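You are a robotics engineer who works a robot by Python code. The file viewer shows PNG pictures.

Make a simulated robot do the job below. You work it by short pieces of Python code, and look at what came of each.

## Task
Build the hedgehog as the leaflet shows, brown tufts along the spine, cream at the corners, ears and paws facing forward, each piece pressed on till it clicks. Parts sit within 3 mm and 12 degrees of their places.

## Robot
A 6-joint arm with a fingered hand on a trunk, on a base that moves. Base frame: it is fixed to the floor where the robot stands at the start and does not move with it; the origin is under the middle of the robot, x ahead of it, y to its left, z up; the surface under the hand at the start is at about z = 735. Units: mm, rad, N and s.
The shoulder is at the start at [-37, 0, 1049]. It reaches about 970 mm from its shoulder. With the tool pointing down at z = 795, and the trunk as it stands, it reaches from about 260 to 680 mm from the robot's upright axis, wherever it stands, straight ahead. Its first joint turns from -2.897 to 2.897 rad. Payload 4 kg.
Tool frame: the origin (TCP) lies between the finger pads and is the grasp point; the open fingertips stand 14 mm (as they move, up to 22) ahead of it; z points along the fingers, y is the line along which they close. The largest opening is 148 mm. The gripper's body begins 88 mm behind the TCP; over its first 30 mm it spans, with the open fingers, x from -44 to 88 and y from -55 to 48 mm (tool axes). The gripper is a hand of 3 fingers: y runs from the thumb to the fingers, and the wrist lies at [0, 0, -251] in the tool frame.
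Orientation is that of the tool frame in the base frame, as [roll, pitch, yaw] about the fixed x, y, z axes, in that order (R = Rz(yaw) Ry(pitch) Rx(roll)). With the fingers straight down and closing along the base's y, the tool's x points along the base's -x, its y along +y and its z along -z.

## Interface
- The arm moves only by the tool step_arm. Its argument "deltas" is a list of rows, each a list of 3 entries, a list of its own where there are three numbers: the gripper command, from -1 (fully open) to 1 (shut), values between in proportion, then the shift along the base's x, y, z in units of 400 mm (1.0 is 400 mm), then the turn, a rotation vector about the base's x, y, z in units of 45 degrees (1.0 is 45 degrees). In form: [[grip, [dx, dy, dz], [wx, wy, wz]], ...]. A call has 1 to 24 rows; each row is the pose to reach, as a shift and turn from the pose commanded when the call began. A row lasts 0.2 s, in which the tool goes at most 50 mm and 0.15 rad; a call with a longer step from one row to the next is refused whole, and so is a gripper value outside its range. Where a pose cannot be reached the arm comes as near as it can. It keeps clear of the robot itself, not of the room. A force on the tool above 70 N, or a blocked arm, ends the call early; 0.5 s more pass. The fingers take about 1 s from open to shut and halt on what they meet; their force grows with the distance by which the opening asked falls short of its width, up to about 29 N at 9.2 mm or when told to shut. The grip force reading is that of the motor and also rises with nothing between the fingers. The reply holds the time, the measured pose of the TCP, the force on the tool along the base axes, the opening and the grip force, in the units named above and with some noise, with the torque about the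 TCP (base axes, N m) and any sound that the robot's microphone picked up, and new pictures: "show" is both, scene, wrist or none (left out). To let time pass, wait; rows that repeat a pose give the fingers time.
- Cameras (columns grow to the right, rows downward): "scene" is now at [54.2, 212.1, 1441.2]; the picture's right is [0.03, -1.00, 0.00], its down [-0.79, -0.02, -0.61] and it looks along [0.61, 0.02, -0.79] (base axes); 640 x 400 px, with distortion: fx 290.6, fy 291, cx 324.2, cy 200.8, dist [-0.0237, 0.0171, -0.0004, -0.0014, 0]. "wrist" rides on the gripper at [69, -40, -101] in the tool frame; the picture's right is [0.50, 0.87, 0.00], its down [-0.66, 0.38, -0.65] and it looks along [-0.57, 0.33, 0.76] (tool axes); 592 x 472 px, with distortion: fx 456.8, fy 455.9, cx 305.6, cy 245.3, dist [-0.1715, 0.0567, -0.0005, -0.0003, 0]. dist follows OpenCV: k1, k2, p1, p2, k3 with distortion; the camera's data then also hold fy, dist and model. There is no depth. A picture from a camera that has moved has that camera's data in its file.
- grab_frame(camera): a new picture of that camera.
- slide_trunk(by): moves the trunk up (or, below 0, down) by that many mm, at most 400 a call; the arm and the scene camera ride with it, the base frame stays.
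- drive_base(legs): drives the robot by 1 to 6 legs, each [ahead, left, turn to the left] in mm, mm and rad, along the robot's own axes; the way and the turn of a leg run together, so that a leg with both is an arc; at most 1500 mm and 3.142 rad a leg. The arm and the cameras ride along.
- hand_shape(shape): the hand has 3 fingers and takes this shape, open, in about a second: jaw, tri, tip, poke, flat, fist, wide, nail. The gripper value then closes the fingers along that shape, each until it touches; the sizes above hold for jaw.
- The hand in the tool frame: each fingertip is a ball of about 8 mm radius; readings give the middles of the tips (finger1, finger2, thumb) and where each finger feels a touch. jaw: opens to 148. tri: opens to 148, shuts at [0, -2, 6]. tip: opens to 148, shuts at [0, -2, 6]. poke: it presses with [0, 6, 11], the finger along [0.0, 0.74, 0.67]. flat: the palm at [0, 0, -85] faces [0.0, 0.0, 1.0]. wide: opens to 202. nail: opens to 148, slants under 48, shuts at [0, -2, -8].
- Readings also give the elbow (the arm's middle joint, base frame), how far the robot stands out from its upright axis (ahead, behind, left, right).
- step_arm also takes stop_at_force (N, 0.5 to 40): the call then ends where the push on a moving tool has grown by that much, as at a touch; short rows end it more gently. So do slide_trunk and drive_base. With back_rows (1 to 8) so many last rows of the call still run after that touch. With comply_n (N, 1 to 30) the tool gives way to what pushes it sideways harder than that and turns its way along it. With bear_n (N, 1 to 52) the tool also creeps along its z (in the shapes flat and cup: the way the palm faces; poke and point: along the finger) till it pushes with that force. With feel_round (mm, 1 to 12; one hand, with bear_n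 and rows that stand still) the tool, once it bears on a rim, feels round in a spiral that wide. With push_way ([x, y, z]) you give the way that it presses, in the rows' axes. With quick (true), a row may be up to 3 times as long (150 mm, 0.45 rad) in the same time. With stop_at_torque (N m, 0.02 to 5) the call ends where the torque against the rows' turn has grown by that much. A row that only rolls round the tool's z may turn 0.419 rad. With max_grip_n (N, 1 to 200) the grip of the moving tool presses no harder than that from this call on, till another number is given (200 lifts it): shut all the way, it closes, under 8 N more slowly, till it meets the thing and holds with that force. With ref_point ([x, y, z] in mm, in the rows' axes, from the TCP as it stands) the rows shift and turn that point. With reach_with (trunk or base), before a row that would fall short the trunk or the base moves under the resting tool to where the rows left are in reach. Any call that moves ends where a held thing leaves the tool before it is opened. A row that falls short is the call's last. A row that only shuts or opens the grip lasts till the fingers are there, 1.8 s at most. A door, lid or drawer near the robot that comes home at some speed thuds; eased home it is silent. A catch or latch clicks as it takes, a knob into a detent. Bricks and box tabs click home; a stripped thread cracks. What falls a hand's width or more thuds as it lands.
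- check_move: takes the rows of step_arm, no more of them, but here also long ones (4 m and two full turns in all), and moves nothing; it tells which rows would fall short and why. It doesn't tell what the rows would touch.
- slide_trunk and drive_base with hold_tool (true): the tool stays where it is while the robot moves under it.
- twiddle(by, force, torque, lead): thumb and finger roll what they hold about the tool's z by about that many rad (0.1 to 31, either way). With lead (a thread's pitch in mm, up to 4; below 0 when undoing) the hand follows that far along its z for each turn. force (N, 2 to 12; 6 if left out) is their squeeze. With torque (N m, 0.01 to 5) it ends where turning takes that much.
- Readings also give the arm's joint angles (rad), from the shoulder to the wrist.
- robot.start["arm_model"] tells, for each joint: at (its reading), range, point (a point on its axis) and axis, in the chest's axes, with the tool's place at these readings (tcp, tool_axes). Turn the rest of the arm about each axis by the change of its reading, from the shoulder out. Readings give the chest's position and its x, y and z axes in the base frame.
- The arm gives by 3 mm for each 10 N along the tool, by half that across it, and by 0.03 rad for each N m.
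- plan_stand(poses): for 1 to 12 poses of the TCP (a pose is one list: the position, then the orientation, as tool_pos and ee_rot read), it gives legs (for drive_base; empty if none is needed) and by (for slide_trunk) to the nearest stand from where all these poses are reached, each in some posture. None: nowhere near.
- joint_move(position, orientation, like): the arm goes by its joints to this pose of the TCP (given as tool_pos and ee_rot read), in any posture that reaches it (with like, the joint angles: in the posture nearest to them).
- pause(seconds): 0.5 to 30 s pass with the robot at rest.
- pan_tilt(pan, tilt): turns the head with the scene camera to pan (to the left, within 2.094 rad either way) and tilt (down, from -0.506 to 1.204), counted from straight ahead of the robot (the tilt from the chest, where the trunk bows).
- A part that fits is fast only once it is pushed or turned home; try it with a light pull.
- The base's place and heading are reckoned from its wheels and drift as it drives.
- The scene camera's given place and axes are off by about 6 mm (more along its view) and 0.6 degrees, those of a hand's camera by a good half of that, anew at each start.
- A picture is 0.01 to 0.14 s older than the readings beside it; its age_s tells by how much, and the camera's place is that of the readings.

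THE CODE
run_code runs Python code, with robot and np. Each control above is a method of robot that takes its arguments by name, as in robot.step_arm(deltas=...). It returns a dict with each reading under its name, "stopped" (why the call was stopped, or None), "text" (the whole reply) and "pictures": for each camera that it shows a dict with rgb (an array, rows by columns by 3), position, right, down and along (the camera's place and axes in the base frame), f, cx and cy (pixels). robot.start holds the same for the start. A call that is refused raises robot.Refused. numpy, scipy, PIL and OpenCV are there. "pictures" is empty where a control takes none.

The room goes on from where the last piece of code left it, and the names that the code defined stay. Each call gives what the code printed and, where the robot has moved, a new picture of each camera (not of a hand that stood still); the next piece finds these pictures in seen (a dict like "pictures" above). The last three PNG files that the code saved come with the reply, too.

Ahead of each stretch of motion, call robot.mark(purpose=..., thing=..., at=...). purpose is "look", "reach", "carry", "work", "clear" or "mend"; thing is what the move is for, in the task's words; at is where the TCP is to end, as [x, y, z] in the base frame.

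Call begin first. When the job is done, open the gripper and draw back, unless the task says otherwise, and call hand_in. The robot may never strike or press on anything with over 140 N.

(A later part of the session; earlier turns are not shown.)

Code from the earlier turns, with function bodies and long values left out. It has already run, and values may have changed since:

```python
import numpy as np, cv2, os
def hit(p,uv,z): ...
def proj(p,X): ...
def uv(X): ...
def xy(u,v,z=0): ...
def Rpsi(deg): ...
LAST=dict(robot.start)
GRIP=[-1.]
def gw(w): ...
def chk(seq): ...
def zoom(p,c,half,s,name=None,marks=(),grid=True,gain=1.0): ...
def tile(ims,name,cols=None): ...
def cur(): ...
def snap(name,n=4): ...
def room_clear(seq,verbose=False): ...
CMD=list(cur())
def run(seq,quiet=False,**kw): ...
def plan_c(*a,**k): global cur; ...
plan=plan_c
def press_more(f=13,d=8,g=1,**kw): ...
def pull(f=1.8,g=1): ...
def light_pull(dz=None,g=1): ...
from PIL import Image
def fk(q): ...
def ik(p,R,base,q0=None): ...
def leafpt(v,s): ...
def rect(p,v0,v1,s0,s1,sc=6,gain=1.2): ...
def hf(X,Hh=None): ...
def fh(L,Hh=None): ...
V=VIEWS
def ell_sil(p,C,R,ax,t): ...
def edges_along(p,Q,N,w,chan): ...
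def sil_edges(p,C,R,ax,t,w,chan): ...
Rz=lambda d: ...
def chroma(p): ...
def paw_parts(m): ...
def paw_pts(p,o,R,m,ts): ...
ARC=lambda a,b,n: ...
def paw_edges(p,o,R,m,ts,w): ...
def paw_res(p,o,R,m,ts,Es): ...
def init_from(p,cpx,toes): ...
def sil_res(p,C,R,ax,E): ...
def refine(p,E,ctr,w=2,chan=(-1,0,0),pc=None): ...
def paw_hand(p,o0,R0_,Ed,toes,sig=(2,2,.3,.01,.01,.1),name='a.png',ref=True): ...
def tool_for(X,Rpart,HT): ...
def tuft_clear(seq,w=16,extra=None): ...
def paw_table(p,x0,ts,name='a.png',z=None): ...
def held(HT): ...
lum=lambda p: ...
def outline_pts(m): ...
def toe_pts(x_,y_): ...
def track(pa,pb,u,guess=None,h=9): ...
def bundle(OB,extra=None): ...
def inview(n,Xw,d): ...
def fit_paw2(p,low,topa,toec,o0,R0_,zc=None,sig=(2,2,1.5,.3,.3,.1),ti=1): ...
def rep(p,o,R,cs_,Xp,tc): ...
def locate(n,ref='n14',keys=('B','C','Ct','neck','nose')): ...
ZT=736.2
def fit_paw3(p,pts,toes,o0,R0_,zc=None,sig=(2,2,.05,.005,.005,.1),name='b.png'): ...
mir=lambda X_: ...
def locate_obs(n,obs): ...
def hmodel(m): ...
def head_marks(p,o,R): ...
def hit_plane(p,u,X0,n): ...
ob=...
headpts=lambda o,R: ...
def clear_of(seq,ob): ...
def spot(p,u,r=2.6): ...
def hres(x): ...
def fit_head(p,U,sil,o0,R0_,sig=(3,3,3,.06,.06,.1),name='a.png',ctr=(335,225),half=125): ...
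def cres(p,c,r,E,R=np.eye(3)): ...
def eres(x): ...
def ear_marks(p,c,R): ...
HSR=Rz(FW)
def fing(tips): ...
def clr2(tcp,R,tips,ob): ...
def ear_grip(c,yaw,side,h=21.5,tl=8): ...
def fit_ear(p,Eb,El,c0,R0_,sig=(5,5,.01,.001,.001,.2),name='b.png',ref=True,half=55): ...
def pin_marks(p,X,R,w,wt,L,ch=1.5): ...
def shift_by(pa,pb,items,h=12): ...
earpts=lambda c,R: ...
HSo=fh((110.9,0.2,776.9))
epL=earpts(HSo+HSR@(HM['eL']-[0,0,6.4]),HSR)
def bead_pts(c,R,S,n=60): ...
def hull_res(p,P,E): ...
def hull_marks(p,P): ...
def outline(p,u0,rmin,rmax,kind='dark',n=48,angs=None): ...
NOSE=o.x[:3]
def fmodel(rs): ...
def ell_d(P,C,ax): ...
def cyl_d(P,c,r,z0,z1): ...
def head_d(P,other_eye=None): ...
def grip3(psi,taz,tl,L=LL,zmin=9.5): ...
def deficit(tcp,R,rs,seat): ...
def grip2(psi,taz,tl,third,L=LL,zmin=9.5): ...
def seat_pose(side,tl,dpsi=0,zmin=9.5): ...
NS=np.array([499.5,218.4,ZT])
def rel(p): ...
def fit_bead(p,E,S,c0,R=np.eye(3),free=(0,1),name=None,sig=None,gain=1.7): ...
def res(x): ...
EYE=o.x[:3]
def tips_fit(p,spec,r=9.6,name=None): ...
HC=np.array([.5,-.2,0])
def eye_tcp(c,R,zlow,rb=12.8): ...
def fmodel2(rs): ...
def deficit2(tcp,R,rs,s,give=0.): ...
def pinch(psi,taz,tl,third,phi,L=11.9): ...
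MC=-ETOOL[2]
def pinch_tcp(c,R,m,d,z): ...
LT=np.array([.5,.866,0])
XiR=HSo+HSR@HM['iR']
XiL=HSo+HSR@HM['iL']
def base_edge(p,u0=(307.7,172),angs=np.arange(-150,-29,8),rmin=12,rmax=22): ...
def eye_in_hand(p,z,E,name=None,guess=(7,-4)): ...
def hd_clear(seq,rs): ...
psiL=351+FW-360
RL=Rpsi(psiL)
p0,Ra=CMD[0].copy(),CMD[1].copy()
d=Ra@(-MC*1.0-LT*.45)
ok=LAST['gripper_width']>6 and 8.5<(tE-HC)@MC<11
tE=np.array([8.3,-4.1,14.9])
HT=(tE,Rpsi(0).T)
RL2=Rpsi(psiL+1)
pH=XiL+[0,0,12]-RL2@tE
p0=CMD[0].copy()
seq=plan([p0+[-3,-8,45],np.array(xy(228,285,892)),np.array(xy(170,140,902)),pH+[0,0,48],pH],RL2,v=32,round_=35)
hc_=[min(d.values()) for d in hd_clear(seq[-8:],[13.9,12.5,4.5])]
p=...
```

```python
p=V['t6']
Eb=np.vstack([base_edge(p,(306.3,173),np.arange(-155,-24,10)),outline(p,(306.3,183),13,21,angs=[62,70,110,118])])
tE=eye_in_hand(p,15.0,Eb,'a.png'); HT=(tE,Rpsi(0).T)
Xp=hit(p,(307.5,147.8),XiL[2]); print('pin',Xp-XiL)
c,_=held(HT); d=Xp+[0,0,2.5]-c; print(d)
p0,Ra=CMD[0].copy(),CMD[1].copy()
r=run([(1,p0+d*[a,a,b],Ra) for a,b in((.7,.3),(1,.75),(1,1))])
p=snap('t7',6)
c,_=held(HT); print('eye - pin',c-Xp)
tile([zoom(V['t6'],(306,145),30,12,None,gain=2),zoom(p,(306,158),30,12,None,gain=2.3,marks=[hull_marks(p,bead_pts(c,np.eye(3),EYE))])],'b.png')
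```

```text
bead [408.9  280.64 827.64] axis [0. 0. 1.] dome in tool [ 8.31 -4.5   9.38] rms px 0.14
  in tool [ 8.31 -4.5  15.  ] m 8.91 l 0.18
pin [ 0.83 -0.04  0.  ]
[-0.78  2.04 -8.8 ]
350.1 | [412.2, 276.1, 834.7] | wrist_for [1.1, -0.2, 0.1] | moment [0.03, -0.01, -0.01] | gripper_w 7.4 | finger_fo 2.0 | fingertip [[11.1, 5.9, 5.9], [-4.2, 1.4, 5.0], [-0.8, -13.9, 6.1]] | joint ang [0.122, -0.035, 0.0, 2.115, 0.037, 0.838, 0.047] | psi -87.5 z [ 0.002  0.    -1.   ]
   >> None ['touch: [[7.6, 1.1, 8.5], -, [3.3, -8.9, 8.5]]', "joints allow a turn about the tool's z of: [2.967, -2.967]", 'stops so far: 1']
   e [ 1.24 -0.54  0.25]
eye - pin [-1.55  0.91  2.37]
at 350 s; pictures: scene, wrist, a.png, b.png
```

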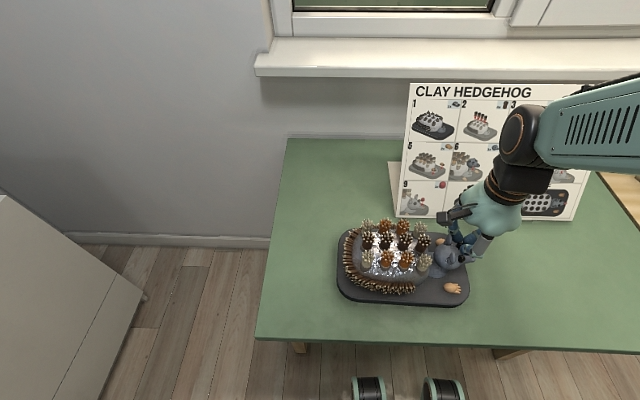

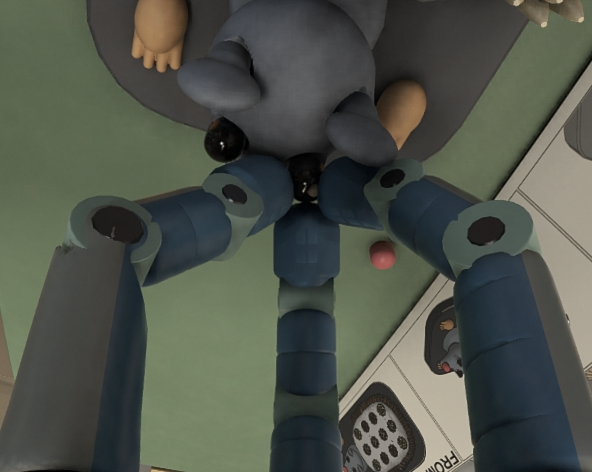

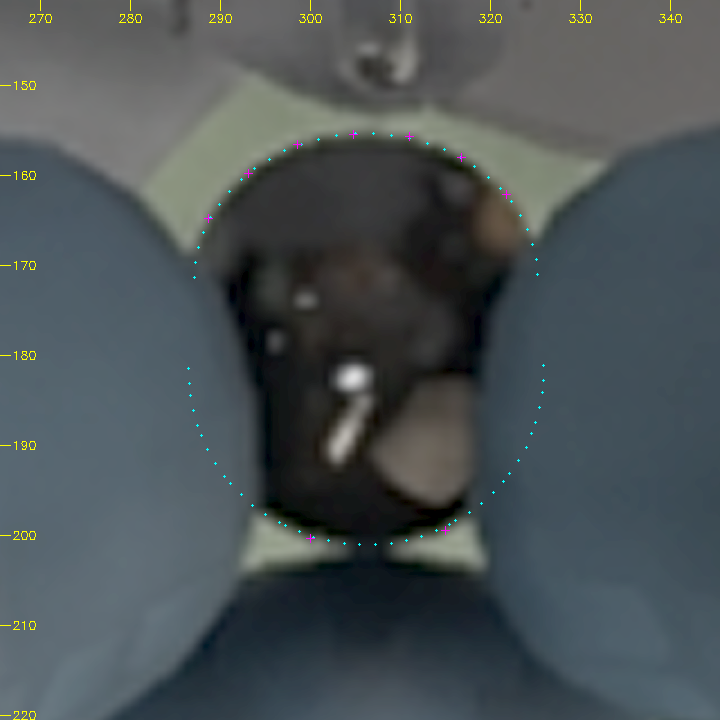

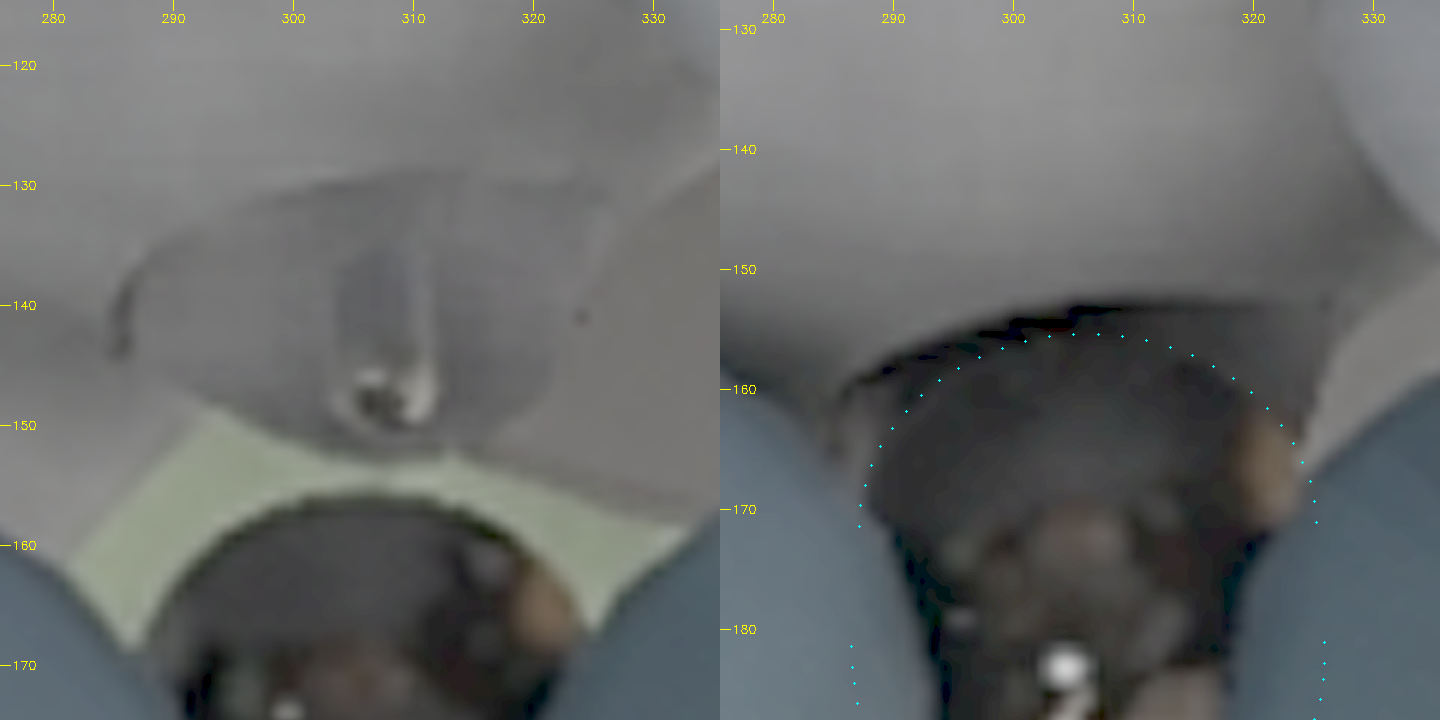

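```python
pa,pb=V['t6'],V['t7']
S=[]
for ua,ub,z in(((310,128.8),(310,152.2),XiL[2]-1),((326.5,129.7),(326.3,153),XiL[2]-3),((288.5,134.8),(287.3,159),XiL[2]-1)):
    S.append(hit(pb,ub,z)-hit(pa,ua,z)); print(S[-1])
cs=[]
for p,u in((pa,(229,117.5)),(pb,(226,140))):
    E=outline(p,u,15,27,angs=np.arange(100,211,10)); c_,_=fit_bead(p,E,EYE,XiR-[0,0,5.4]); cs.append(c_)
print('other eye',cs[1]-cs[0],cs[0]-XiR)
sh=shift_by(pa,pb,[((332,100),XiL[2]+14),((262,72),XiL[2]+14),((362,68),XiL[2]-4)],h=8)
c,_=held(HT); print(c-Xp, c-Xp-np.mean(S,0))
```

```text
[-0.55  0.05  0.  ]
[-0.71 -0.16  0.  ]
[-0.52 -0.25  0.  ]
bead [381.76 277.62 810.95] axis [0. 0. 1.] dome in tool [  6.43 -31.75  26.08] rms px 0.28
bead [381.02 277.86 810.95] axis [0. 0. 1.] dome in tool [  3.68 -30.27  17.13] rms px 0.11
other eye [-0.73  0.24  0.  ] [ 0.87 -0.23 -5.4 ]
shift [[0.6, -0.5], [-0.7, 0.4], [-0.8, 0.5]]
[-1.55  0.91  2.37] [-0.96  1.03  2.37]
at 350 s; pictures: none, as the robot has not moved
```

```python
Xp2=Xp+[-.65,.1,0]; cprev=cs[1]
p0,Ra=CMD[0].copy(),CMD[1].copy(); d=np.array([.95,-.85,-.9])
r=run([(1,p0+d,Ra)]*1)
p=snap('t8',6)
E=outline(p,proj(p,cprev+[0,0,5.3])[0],15,27,angs=np.arange(100,211,10)); c_,_=fit_bead(p,E,EYE,cprev)
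sh=shift_by(pb,p,[((326.3,153),XiL[2]-3),((257,96),XiL[2]+14),((362,92),XiL[2]-4)],h=8)
c,_=held(HT); print(c_-cprev,'eye-pin',c-Xp2-(c_-cprev),c-Xp2-sh)
zoom(p,(306,160),30,12,'b.png',gain=2.3,marks=[hull_marks(p,bead_pts(c,np.eye(3),EYE))])
```

```text
350.5 | [412.5, 274.4, 831.7] | wrist_for [0.6, 0.8, 0.1] | moment [-0.02, -0.01, 0.01] | gripper_w 7.4 | finger_fo 2.1 | fingertip [[11.1, 5.9, 5.9], [-4.2, 1.4, 5.0], [-0.8, -13.9, 6.1]] | joint ang [0.126, -0.031, 0.0, 2.114, 0.038, 0.836, 0.044] | psi -87.6 z [ 0.002  0.    -1.   ]
   >> None ['touch: [[8.5, 1.2, 8.5], -, [2.5, -9.7, 9.6]]', "joints allow a turn about the tool's z of: [2.967, -2.967]", 'stops so far: 1']
   e [ 0.59 -1.39 -1.85]
bead [381.56 277.79 810.95] axis [0. 0. 1.] dome in tool [  4.31 -30.71  15.38] rms px 0.06
shift [[0.5, -0.1], [0.5, -0.1], [0.4, -0.1]]
[ 0.54 -0.07  0.  ] eye-pin [-0.43  0.16  0.61] [-0.4   0.15  0.61]
at 351 s; pictures: scene, wrist, b.png
```

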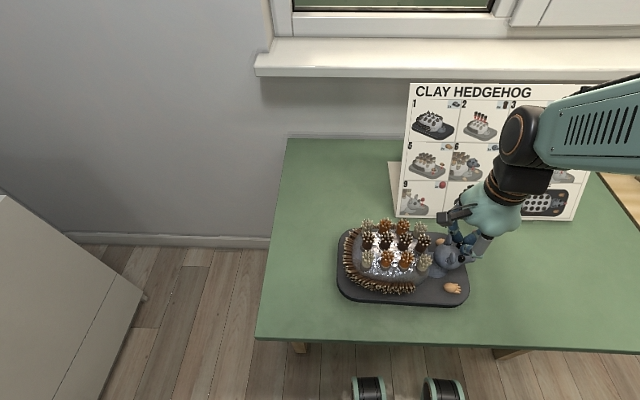

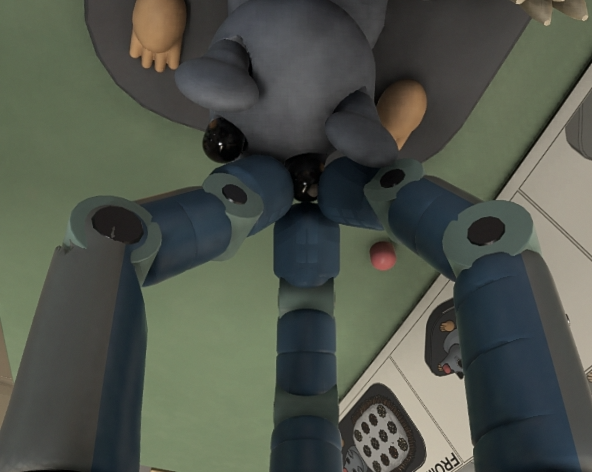

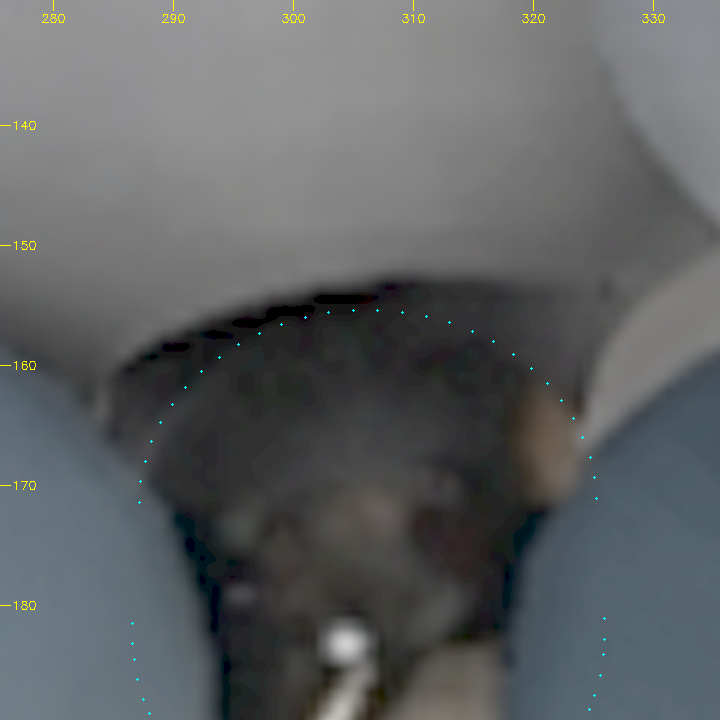

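```python
Xp3=Xp2+[.52,-.08,0]; cprev=c_
robot.mark(purpose="work",thing="second eye",at=(CMD[0]+[.4,-.3,-6.5]).tolist())
p0,Ra=CMD[0].copy(),CMD[1].copy(); d=np.array([.45,-.3,0])
r=run([(1,p0+d+[0,0,-z],Ra) for z in(.4,1.5,3,4.4)],stop_at_force=2)
p=snap('t9',6)
E=outline(p,proj(p,cprev+[0,0,5.3])[0],15,27,angs=np.arange(140,231,10)); c_,_=fit_bead(p,E,EYE,cprev)
c,_=held(HT); print(c_-cprev,'eye-pin',c-Xp3-(c_-cprev))
zoom(p,(306,170),45,9,'b.png',gain=2,marks=[hull_marks(p,bead_pts(c,np.eye(3),EYE))])
```

```text
352.0 | [412.4, 276.5, 829.0] | wrist_for [0.0, 0.3, 0.4] | moment [-0.02, -0.02, 0.0] | gripper_w 7.6 | finger_fo 2.0 | fingertip [[11.1, 5.9, 5.9], [-4.2, 1.4, 5.0], [-0.8, -13.9, 6.1]] | joint ang [0.126, -0.028, 0.0, 2.117, 0.038, 0.827, 0.044] | psi -87.6 z [ 0.002  0.    -1.   ]
   >> stopped in row 4: the force on the tool changed by as much as was asked; the commanded pose now lies on the row's line, as far along as the tool got ['touch: [[8.1, 1.8, 7.8], -, [4.2, -10.3, 9.0]]', "joints allow a turn about the tool's z of: [2.967, -2.967]", 'stops so far: 1', "stopped in row 4: the force on the tool changed by as much as was asked; the commanded pose now lies on the row's line, as far along as the tool got"]
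   e [ 0.04  1.01 -0.15]
bead [380.69 278.48 810.95] axis [0. 0. 1.] dome in tool [  4.67 -31.19  12.91] rms px 0.13
[-0.87  0.69  0.  ] eye-pin [ 0.08 -0.15 -1.88]
at 352 s; pictures: scene, wrist, b.png
```

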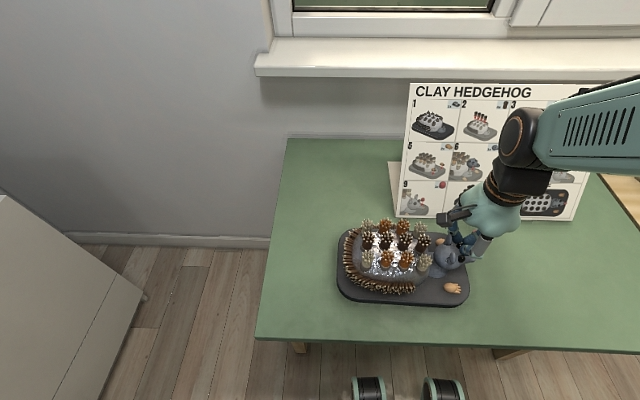

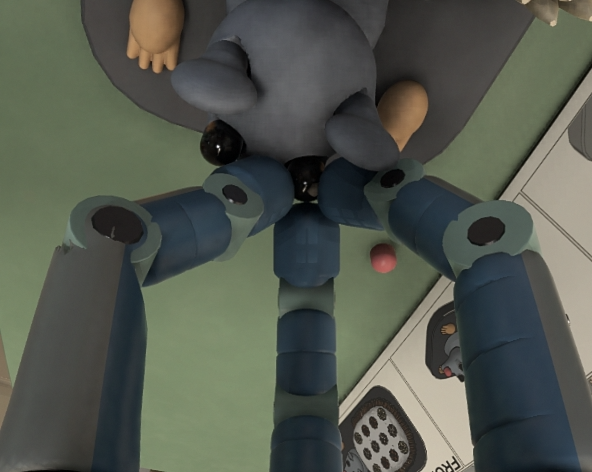

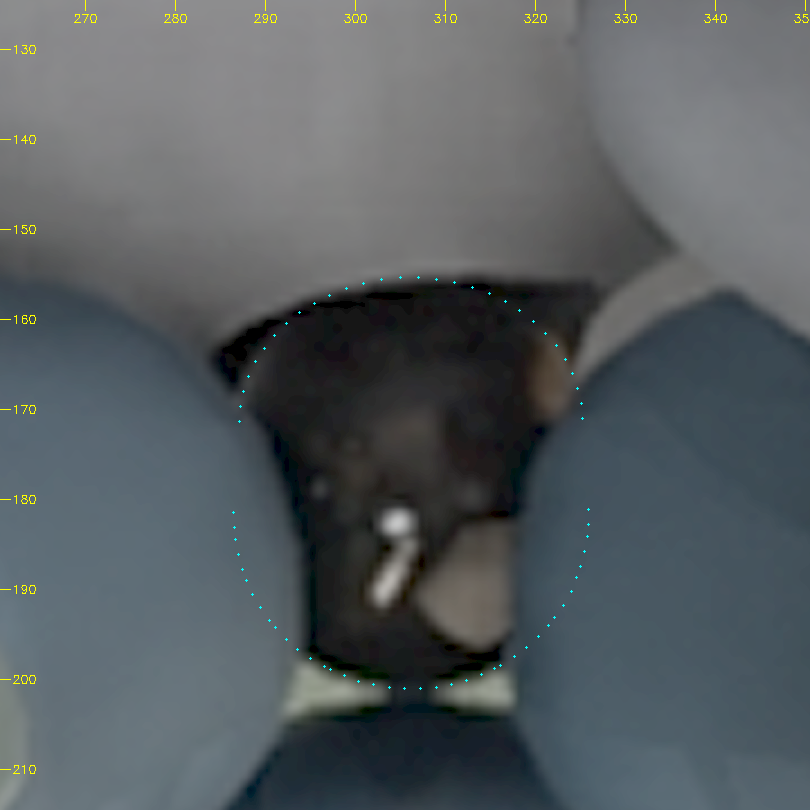

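```python
p0,Ra=CMD[0].copy(),CMD[1].copy()
r=run([(1,p0+[0,0,-z],Ra) for z in(.8,1.6,2.4,3.2,4,4.8,5.6,6.4)],stop_at_force=6,max_grip_n=4)
p=snap('t10',6)
c,_=held(HT); print('eye-pin',c-Xp3)
zoom(p,(306,170),45,9,'b.png',gain=2,marks=[hull_marks(p,bead_pts(c,np.eye(3),EYE))])
```

```text
353.4 | [412.8, 276.3, 828.6] | wrist_for [-1.0, -0.1, 1.3] | moment [0.01, 0.04, 0.03] | gripper_w 6.4 | finger_fo 3.5 | fingertip [[10.2, 5.3, 6.1], [-3.3, 1.1, 3.6], [0.3, -12.2, 6.0]] | joint ang [0.126, -0.024, 0.0, 2.115, 0.038, 0.827, 0.044] | psi -87.5 z [ 0.001  0.    -1.   ]
   >> stopped in row 4: the force on the tool changed by as much as was asked; the commanded pose now lies on the row's line, as far along as the tool got ['touch: [[7.9, 0.6, 8.3], [2.7, -2.1, 5.3], [4.2, -10.0, 9.9]]', "joints allow a turn about the tool's z of: [2.967, -2.967]", 'stops so far: 1', "stopped in row 4: the force on the tool changed by as much as was asked; the commanded pose now lies on the row's line, as far along as the tool got"]
   e [0.44 0.81 0.  ]
eye-pin [-0.41  0.35 -2.29]
at 353 s; pictures: scene, wrist, b.png
```

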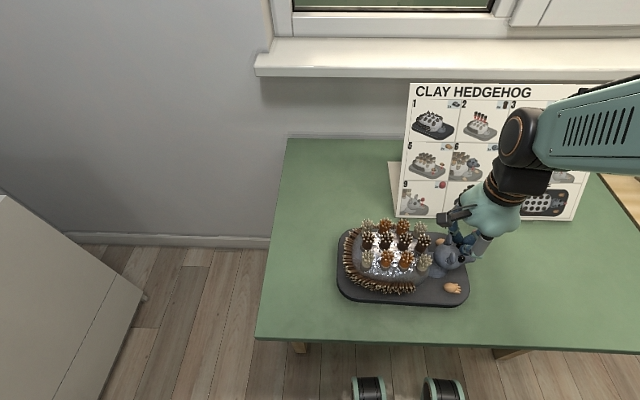

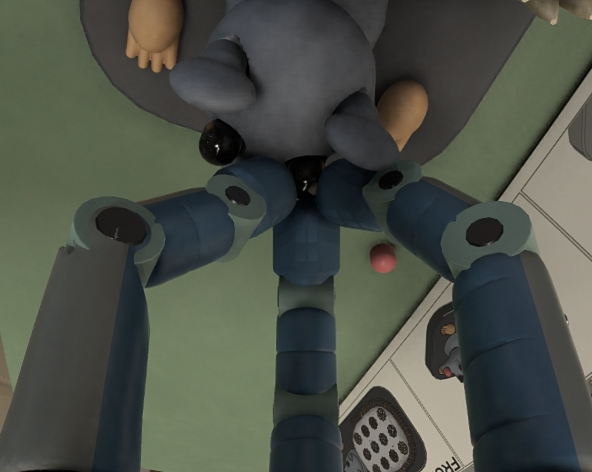

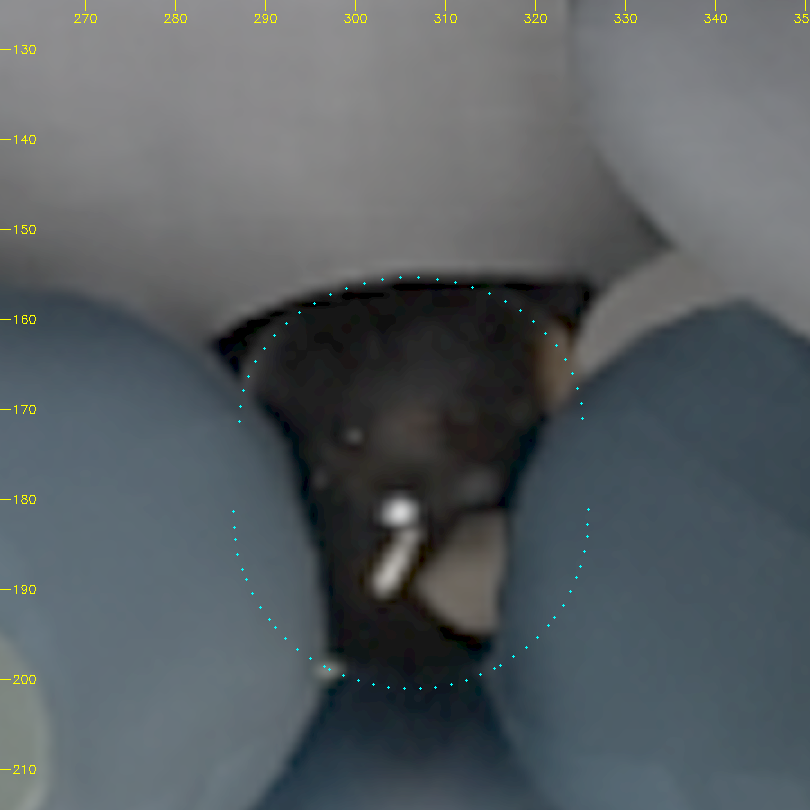

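```python
Pt=Xp3+[-.87,.69,0]  # pin top in the present readings
for dps in(0,-5,-10):
    R_=Rpsi(psiL+1+dps)
    for m in(2.5,4,5):
        dz=np.sqrt(12**2-6.9**2-(m-4)**2); t_=HC+MC*m+[0,0,5.6+dz+5.6]
        print(dps,m,hd_clear([(1,XiL-[0,0,5.4]-R_@t_,R_)],[8,8,8])[0],hd_clear([(1,XiL-[0,0,0]-R_@t_,R_)],[14,14,14])[0])
print(hd_clear([(1,XiL-[0,0,2]-RL2@tE,RL2)],[15,15,15]))
```

```text
0 2.5 {'skull': -0.5, 'ear': -3.3, 'snout': 4.3, 'npin': 22.0} {'skull': 3.0, 'ear': -2.5, 'snout': 9.2, 'npin': 23.1}
0 4 {'skull': 0.5, 'ear': -2.1, 'snout': 4.6, 'npin': 21.4} {'skull': 3.8, 'ear': -1.1, 'snout': 9.3, 'npin': 22.9}
0 5 {'skull': 1.1, 'ear': -1.2, 'snout': 4.7, 'npin': 21.0} {'skull': 4.3, 'ear': -0.2, 'snout': 9.2, 'npin': 22.7}
-5 2.5 {'skull': -0.8, 'ear': -1.6, 'snout': 4.3, 'npin': 21.3} {'skull': 2.5, 'ear': -0.9, 'snout': 9.3, 'npin': 22.1}
-5 4 {'skull': 0.2, 'ear': -0.3, 'snout': 4.5, 'npin': 20.8} {'skull': 3.3, 'ear': 0.5, 'snout': 9.3, 'npin': 21.8}
-5 5 {'skull': 0.8, 'ear': 0.6, 'snout': 4.6, 'npin': 20.2} {'skull': 3.7, 'ear': 1.4, 'snout': 9.2, 'npin': 21.6}
-10 2.5 {'skull': -1.1, 'ear': 0.3, 'snout': 4.2, 'npin': 20.5} {'skull': 2.0, 'ear': 0.7, 'snout': 9.2, 'npin': 21.3}
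-10 4 {'skull': -0.1, 'ear': 1.6, 'snout': 4.5, 'npin': 20.0} {'skull': 2.7, 'ear': 2.2, 'snout': 9.3, 'npin': 20.9}
-10 5 {'skull': 0.4, 'ear': 2.4, 'snout': 4.5, 'npin': 19.6} {'skull': 3.2, 'ear': 3.1, 'snout': 9.2, 'npin': 20.6}
[{'skull': 0.4, 'ear': 0.4, 'snout': 1.3, 'npin': 17.4}]
at 353 s; pictures: none, as the robot has not moved
```

```python
for dps in(0,-5,-10,-15):
    R_=Rpsi(psiL+1+dps)
    for xy_ in((0.5,-8.8),(1.5,-7.5),(3,-6)):
        t_=np.array([xy_[0],xy_[1],5+7+10.7])
        print(dps,xy_,hd_clear([(1,XiL-[0,0,5.4]-R_@t_,R_)],[8,8,8])[0],hd_clear([(1,XiL-[0,0,-1]-R_@t_,R_)],[13,13,13])[0])
```

```text
0 (0.5, -8.8) {'skull': 2.8, 'ear': 0.7, 'snout': 8.6, 'npin': 27.4} {'skull': 6.1, 'ear': 1.6, 'snout': 12.9, 'npin': 29.8}
0 (1.5, -7.5) {'skull': 2.6, 'ear': 0.5, 'snout': 8.1, 'npin': 26.2} {'skull': 6.1, 'ear': 1.4, 'snout': 12.6, 'npin': 28.9}
0 (3, -6) {'skull': 2.7, 'ear': 0.6, 'snout': 7.4, 'npin': 24.5} {'skull': 6.4, 'ear': 1.7, 'snout': 12.3, 'npin': 27.4}
-5 (0.5, -8.8) {'skull': 3.0, 'ear': 2.7, 'snout': 8.4, 'npin': 27.2} {'skull': 6.1, 'ear': 3.5, 'snout': 12.8, 'npin': 29.1}
-5 (1.5, -7.5) {'skull': 2.7, 'ear': 2.4, 'snout': 7.9, 'npin': 25.8} {'skull': 6.0, 'ear': 3.3, 'snout': 12.5, 'npin': 27.9}
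-5 (3, -6) {'skull': 2.6, 'ear': 2.5, 'snout': 7.3, 'npin': 23.9} {'skull': 6.1, 'ear': 3.4, 'snout': 12.3, 'npin': 26.3}
-10 (0.5, -8.8) {'skull': 3.1, 'ear': 4.7, 'snout': 8.3, 'npin': 26.2} {'skull': 6.0, 'ear': 5.4, 'snout': 12.7, 'npin': 27.9}
-10 (1.5, -7.5) {'skull': 2.7, 'ear': 4.3, 'snout': 7.7, 'npin': 24.9} {'skull': 5.8, 'ear': 5.1, 'snout': 12.4, 'npin': 26.7}
-10 (3, -6) {'skull': 2.5, 'ear': 4.2, 'snout': 7.2, 'npin': 23.1} {'skull': 5.9, 'ear': 5.0, 'snout': 12.2, 'npin': 25.2}
-15 (0.5, -8.8) {'skull': 3.3, 'ear': 6.6, 'snout': 8.1, 'npin': 25.0} {'skull': 6.0, 'ear': 7.3, 'snout': 12.6, 'npin': 26.8}
-15 (1.5, -7.5) {'skull': 2.8, 'ear': 6.3, 'snout': 7.5, 'npin': 23.8} {'skull': 5.8, 'ear': 6.9, 'snout': 12.3, 'npin': 25.7}
-15 (3, -6) {'skull': 2.4, 'ear': 6.0, 'snout': 6.9, 'npin': 22.3} {'skull': 5.7, 'ear': 6.7, 'snout': 12.1, 'npin': 24.2}
at 353 s; pictures: none, as the robot has not moved
```

```python
p0,Ra=CMD[0].copy(),CMD[1].copy()
robot.mark(purpose="mend",thing="second eye",at=(p0+[0,0,14]).tolist())
r=run([(gw(14),p0,Ra),(gw(14),p0+[0,0,1],Ra),(gw(14),p0+[0,0,6],Ra),(gw(14),p0+[0,0,12],Ra),(gw(14),p0+[0,0,15],Ra)])
p=snap('t11',6)
E=outline(p,proj(p,cprev+[0,0,5.3])[0],14,27,angs=np.arange(90,211,10)); cR,_=fit_bead(p,E,EYE,cprev)
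cL=cR+(XiL-XiR)
zoom(p,(275,140),75,6,'a.png',gain=1.7,marks=[hull_marks(p,bead_pts(cR,np.eye(3),EYE)),hull_marks(p,bead_pts(cL,np.eye(3),EYE))])
```

```text
355.3 | [414.4, 274.8, 843.1] | wrist_for [0.1, -0.1, 0.1] | moment [0.01, -0.03, -0.01] | gripper_w 14.3 | finger_fo 0.2 | fingertip [[13.4, 7.4, 5.9], [-11.8, 7.3, 4.6], [0.2, -14.6, 5.5]] | joint ang [0.127, -0.051, 0.0, 2.1, 0.037, 0.867, 0.044] | psi -87.6 z [ 0.002  0.    -1.   ]
   >> None ["joints allow a turn about the tool's z of: [2.967, -2.967]", 'stops so far: 1']
   e [ 2.04 -0.69 -0.5 ]
bead [382.07 278.26 810.95] axis [0. 0. 1.] dome in tool [  5.13 -31.21  26.57] rms px 0.20
at 355 s; pictures: scene, wrist, a.png
```

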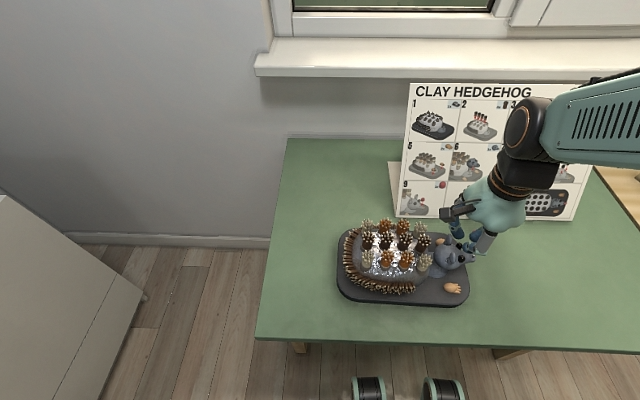

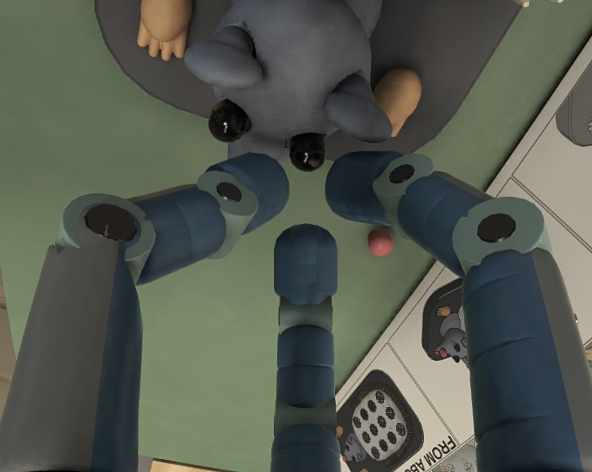

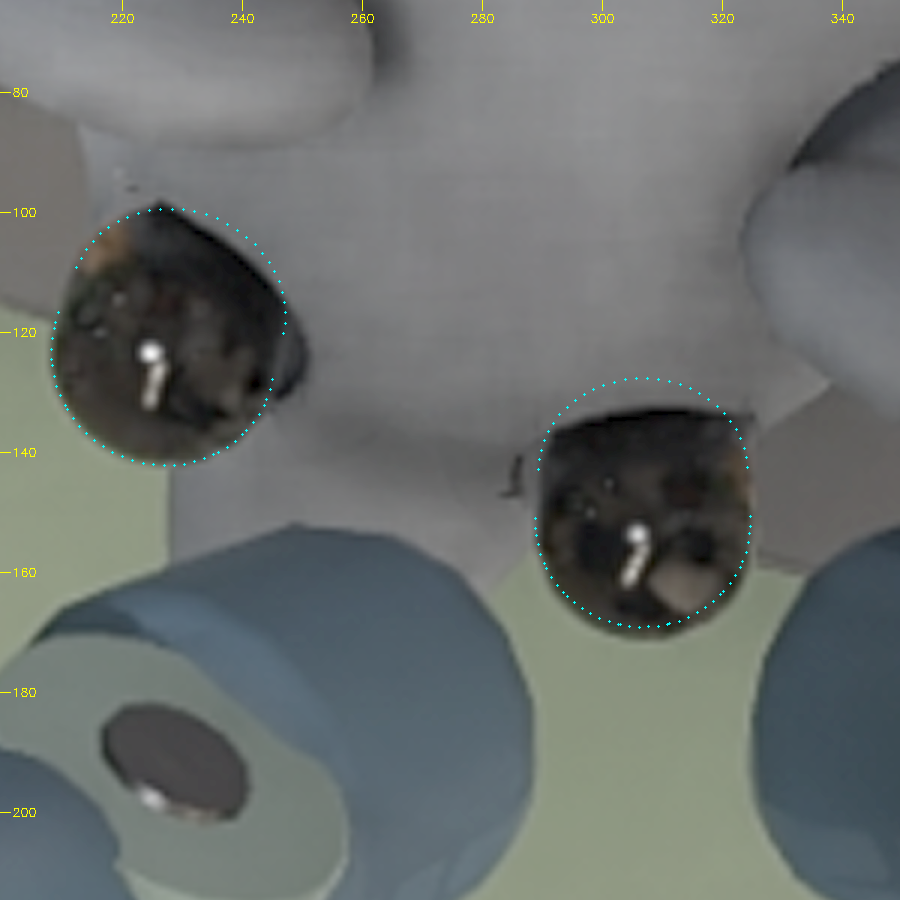

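```python
pc,Rc_=cur(); Rn=Rz(-8)@CMD[1]
tg=cL-Rn@[1.0,-8.3,0]; d=(tg-pc)*[1,1,0]; print(d)
robot.mark(purpose="work",thing="second eye",at=[tg[0],tg[1],835])
p0,Ra=CMD[0].copy(),CMD[1].copy()
r=run([(1,p0+d*.5,Rz(-4)@Ra),(1,p0+d,Rn),(1,p0+d-[0,0,1],Rn)],max_grip_n=10)
p=snap('t12',4)
sh=shift_by(V['t11'],p,[((225,123.5),XiL[2]+4),((262,76),XiL[2]+14),((362,71),XiL[2]-4)],h=8)
print('eye in tool',p['Rt'].T@(cL+sh-p['tcp']))
zoom(p,(285,165),75,6,'a.png',gain=1.7,marks=[hull_marks(p,bead_pts(cL+sh,np.eye(3),EYE))])
```

```text
[ 3.17  6.91 -0.  ]
356.4 | [416.6, 282.3, 844.0] | wrist_for [0.2, -0.3, 0.2] | moment [0.01, 0.0, 0.04] | gripper_w 0.1 | finger_fo 9.7 | fingertip [[6.1, 4.2, 7.1], [-6.9, 4.2, 5.8], [0.2, -6.0, 6.2]] | joint ang [0.106, -0.04, 0.0, 2.086, 0.03, 0.871, 0.208] | psi -95.6 z [-0.001 -0.001 -1.   ]
   >> None ["joints allow a turn about the tool's z of: [2.793, -3.142]", 'stops so far: 1']
   e [ 1.07 -0.09  1.4 ]
shift [[-0.6, -0.7], [-0.8, -0.6], [1.1, -1.0]]
eye in tool [ 0.24 -8.11 33.  ]
at 356 s; pictures: scene, wrist, a.png
```

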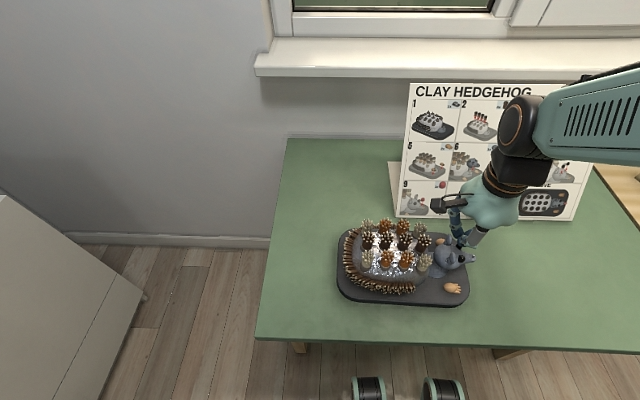

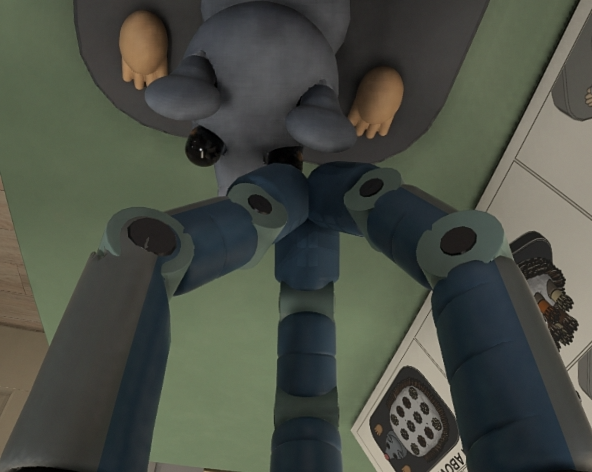

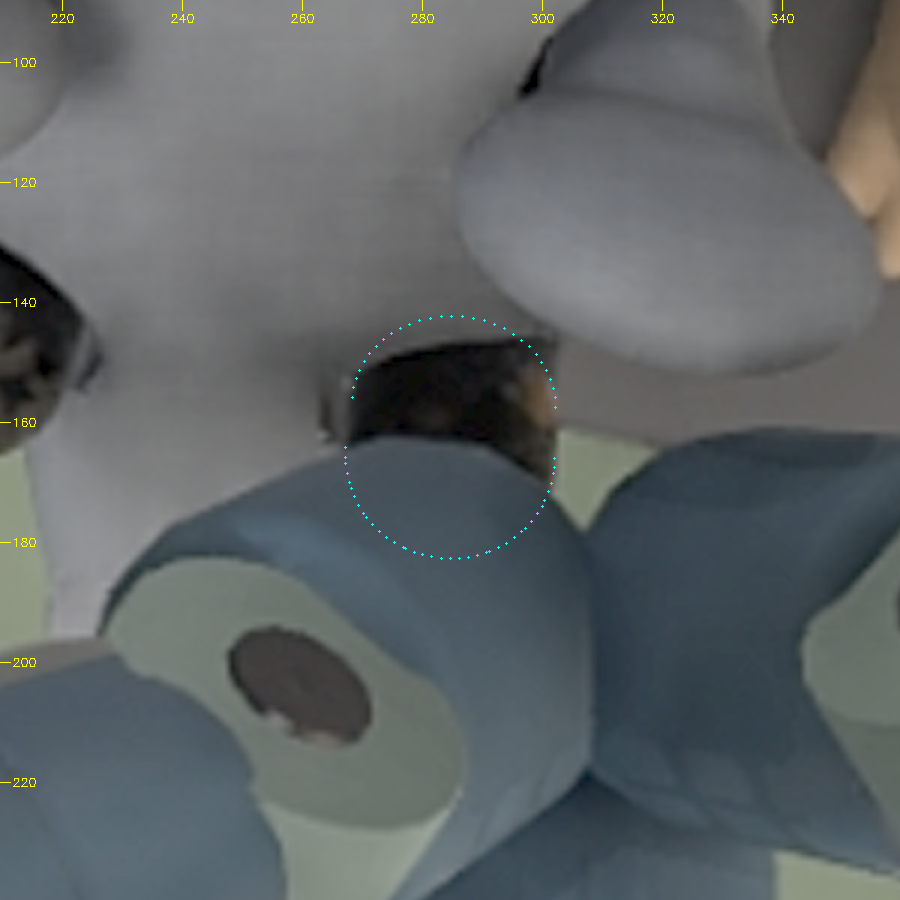

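```python
p0,Ra=CMD[0].copy(),CMD[1].copy()
r=run([(1,p0+[0,0,-z],Ra) for z in(2,4,5.5,7,8.5,10,11.5)],stop_at_force=7)
p=snap('t13',4)
print('eye seat in tool',p['Rt'].T@(cL+sh-p['tcp']))
```

```text
358.4 | [416.6, 283.7, 838.5] | wrist_for [1.2, 0.3, 2.6] | moment [-0.03, -0.02, 0.01] | gripper_w 0.1 | finger_fo 10.4 | fingertip [[5.4, 4.7, 6.7], [-5.9, 5.2, 5.5], [0.3, -5.8, 5.9]] | joint ang [0.105, -0.028, 0.0, 2.093, 0.031, 0.853, 0.208] | psi -95.6 z [-0.001 -0.001 -1.   ]
   >> stopped in row 7: the force on the tool changed by as much as was asked; the commanded pose now lies on the row's line, as far along as the tool got ["joints allow a turn about the tool's z of: [2.793, -3.142]", 'heard: snap', 'stops so far: 1', "stopped in row 7: the force on the tool changed by as much as was asked; the commanded pose now lies on the row's line, as far along as the tool got"]
   e [1.07 1.31 0.  ]
eye seat in tool [-1.   -7.36 27.44]
at 358 s; pictures: scene, wrist
```

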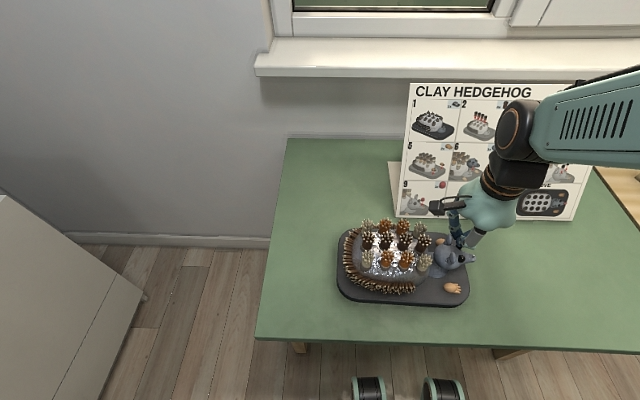

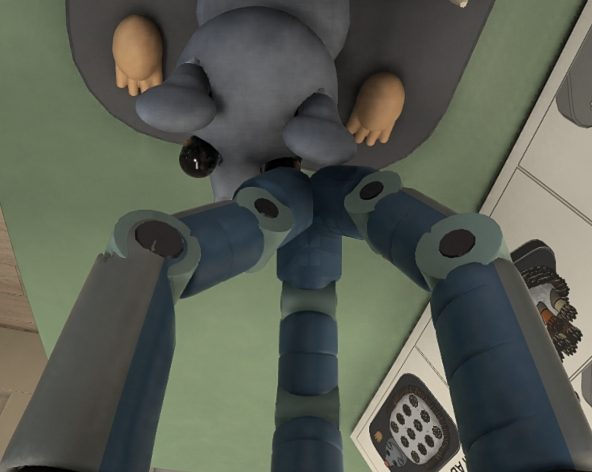

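```python
p=V['t11']
E=outline(p,(381,242.5),8,17,'pink',angs=np.arange(20,200,12)); cN,_=fit_bead(p,E,NOSE,NS)
p=V['s13']; E=outline(V['s11'],(568,119),11,23,'pink'); cN2,_=fit_bead(V['s11'],E,NOSE,NS)
print(uv(cN),uv(cN2),uv(NS))
p=V['t11']
for u in((340,388),(400,313),(440,260),(520,135),(580,48)): print(u,uv(hit(p,u,ZT)))
Image.fromarray(cv2.resize(p['rgb'],None,fx=2,fy=2)).save('a.png')
NS2=(cN+cN2+NS)/3
for ps in(-110,-95,-85,-77,-70,-60):
    R_=Rpsi(ps); t_=pinch_tcp(NS2,R_,MC,9.6,14.4); print(ps,end=' '); room_clear([(gw(26),t_,R_)])
```

```text
bead [500.64 220.04 736.2 ] axis [0. 0. 1.] dome in tool [-57.99  84.81  99.26] rms px 0.11
bead [500.05 219.97 736.2 ] axis [0. 0. 1.] dome in tool [ 58.37 118.77  96.46] rms px 0.17
[235.84 -25.27 736.2 ] [235.24 -25.21 736.2 ] [234.36 -26.62 736.2 ]
(340, 388) [ 278.89 -189.37  736.2 ]
(400, 313) [280.91 -83.99 736.2 ]
(440, 260) [281.3  -29.49 736.2 ]
(520, 135) [276.6   63.51 736.2 ]
(580, 48) [277.29 113.98 736.2 ]
-110 {'fingers-leaf': 13, 'hand-leaf': 42, 'cam-leaf': 65}
-95 {'fingers-leaf': 16, 'hand-leaf': 40}
-85 {'fingers-leaf': 19, 'hand-leaf': 38}
-77 {'fingers-leaf': 21, 'hand-leaf': 37}
-70 {'fingers-leaf': 17, 'hand-leaf': 36}
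-60 {'fingers-leaf': 11, 'hand-leaf': 35}
at 358 s; pictures: a.png
```

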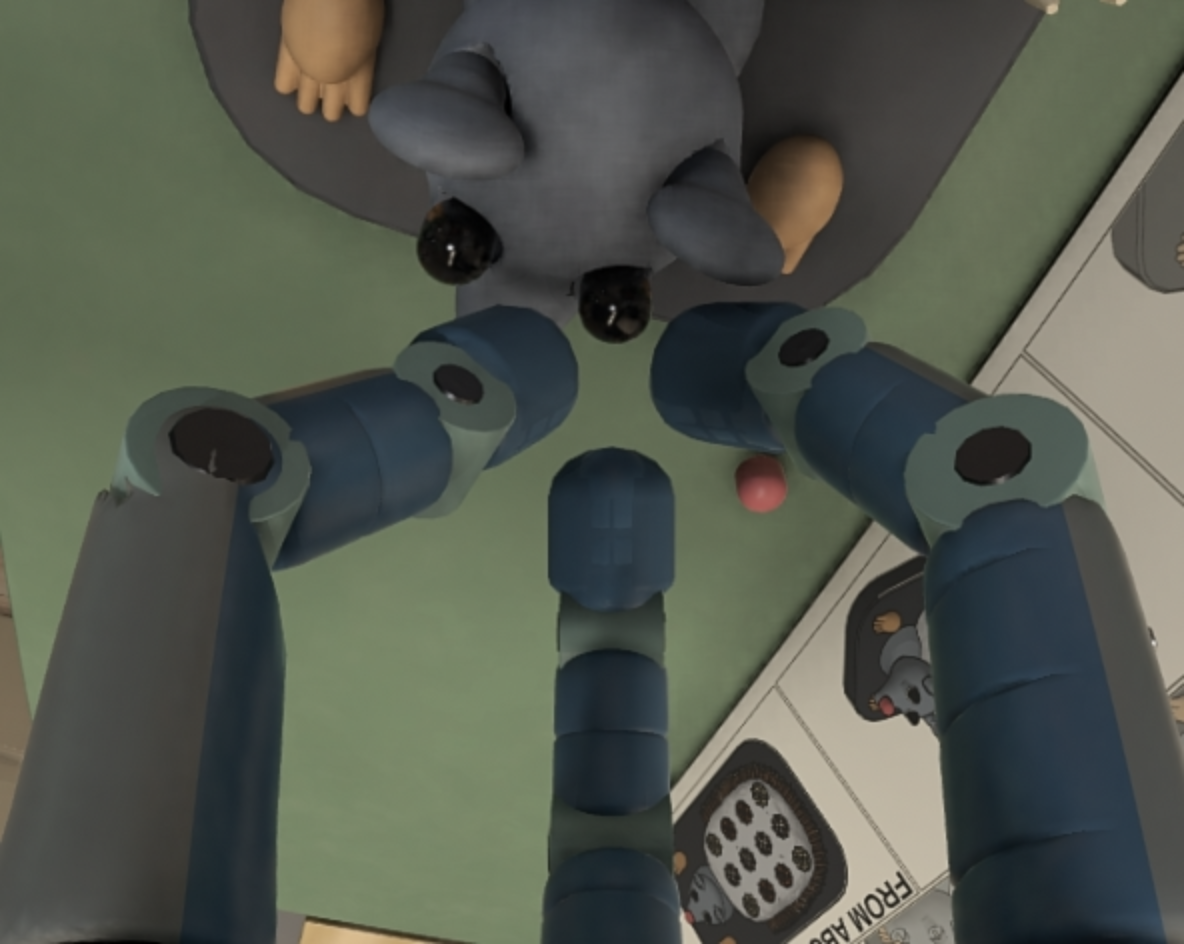

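```python
RN=Rpsi(-90); hov=pinch_tcp(NS2,RN,MC,9.6,14.4+24)
p0,Ra=CMD[0].copy(),CMD[1].copy(); GRIP[0]=gw(3)
seq=plan([p0+[2,-2,22],np.array([490,222,835]),hov],RN,grip=gw(25),v=28,grip_span=(.3,.8),round_=25)
seq=[(1 if g>gw(5) else g,a,b) for g,a,b in seq]
print([s[1].round().tolist() for s in seq]); chk(seq); room_clear(seq)
hc_=[min(hd_clear([s],[max(8,(1-s[0])*37+8)]*3)[0].values()) for s in seq]; print(hc_, clear_of(seq,np.vstack([epL,ob])))
robot.mark(purpose="clear",thing="second eye",at=seq[1][1].tolist())
r=run(seq[:2],quiet=True); pz=snap('t14',4)
robot.mark(purpose="reach",thing="nose",at=(hov-[0,0,24]).tolist())
r=run(seq[2:])
p=snap('u1',6)
u=proj(p,NS2+[0,0,6.5])[0]; print(u)
E=outline(p,u,12,32,'pink'); cN3,_=fit_bead(p,E,NOSE,NS2,name='a.png',gain=1.3)
zoom(pz,(270,130),90,4,'b.png',gain=1.5)
```

```text
[[416.0, 282.0, 844.0], [421.0, 277.0, 856.0], [441.0, 261.0, 852.0], [461.0, 246.0, 845.0], [480.0, 230.0, 837.0], [493.0, 219.0, 819.0], [500.0, 214.0, 794.0], [504.0, 212.0, 780.0], [505.0, 211.0, 775.0]]
9 rows; every row is in reach
{'fingers-leaf': 29, 'hand-leaf': 50}
[6.5, 18.6, 38.2, 48.7, 60.8, 63.4, 56.1, 55.2, 55.3] [4, 15, 35, 54, 73, 75, 59, 50, 48]
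361.0 | [505.5, 210.2, 771.9] | wrist_for [0.0, -0.1, 0.1] | moment [0.01, -0.03, 0.02] | gripper_w 25.4 | finger_fo 0.2 | fingertip [[18.5, 10.7, 5.8], [-17.9, 10.1, 6.3], [0.5, -20.5, 5.7]] | joint ang [0.29, 0.272, 0.0, 1.862, 0.093, 0.798, -0.108] | psi -90.4 z [-0.006  0.002 -1.   ]
   >> None ["joints allow a turn about the tool's z of: [3.142, -2.793]", 'stops so far: 1']
   e [ 0.44 -0.46 -2.7 ]
[307.48 144.68]
bead [500.65 219.52 736.2 ] axis [0. 0. 1.] dome in tool [ 9.92 -4.31 28.28] rms px 0.49
at 361 s; pictures: scene, wrist, a.png, b.png
```

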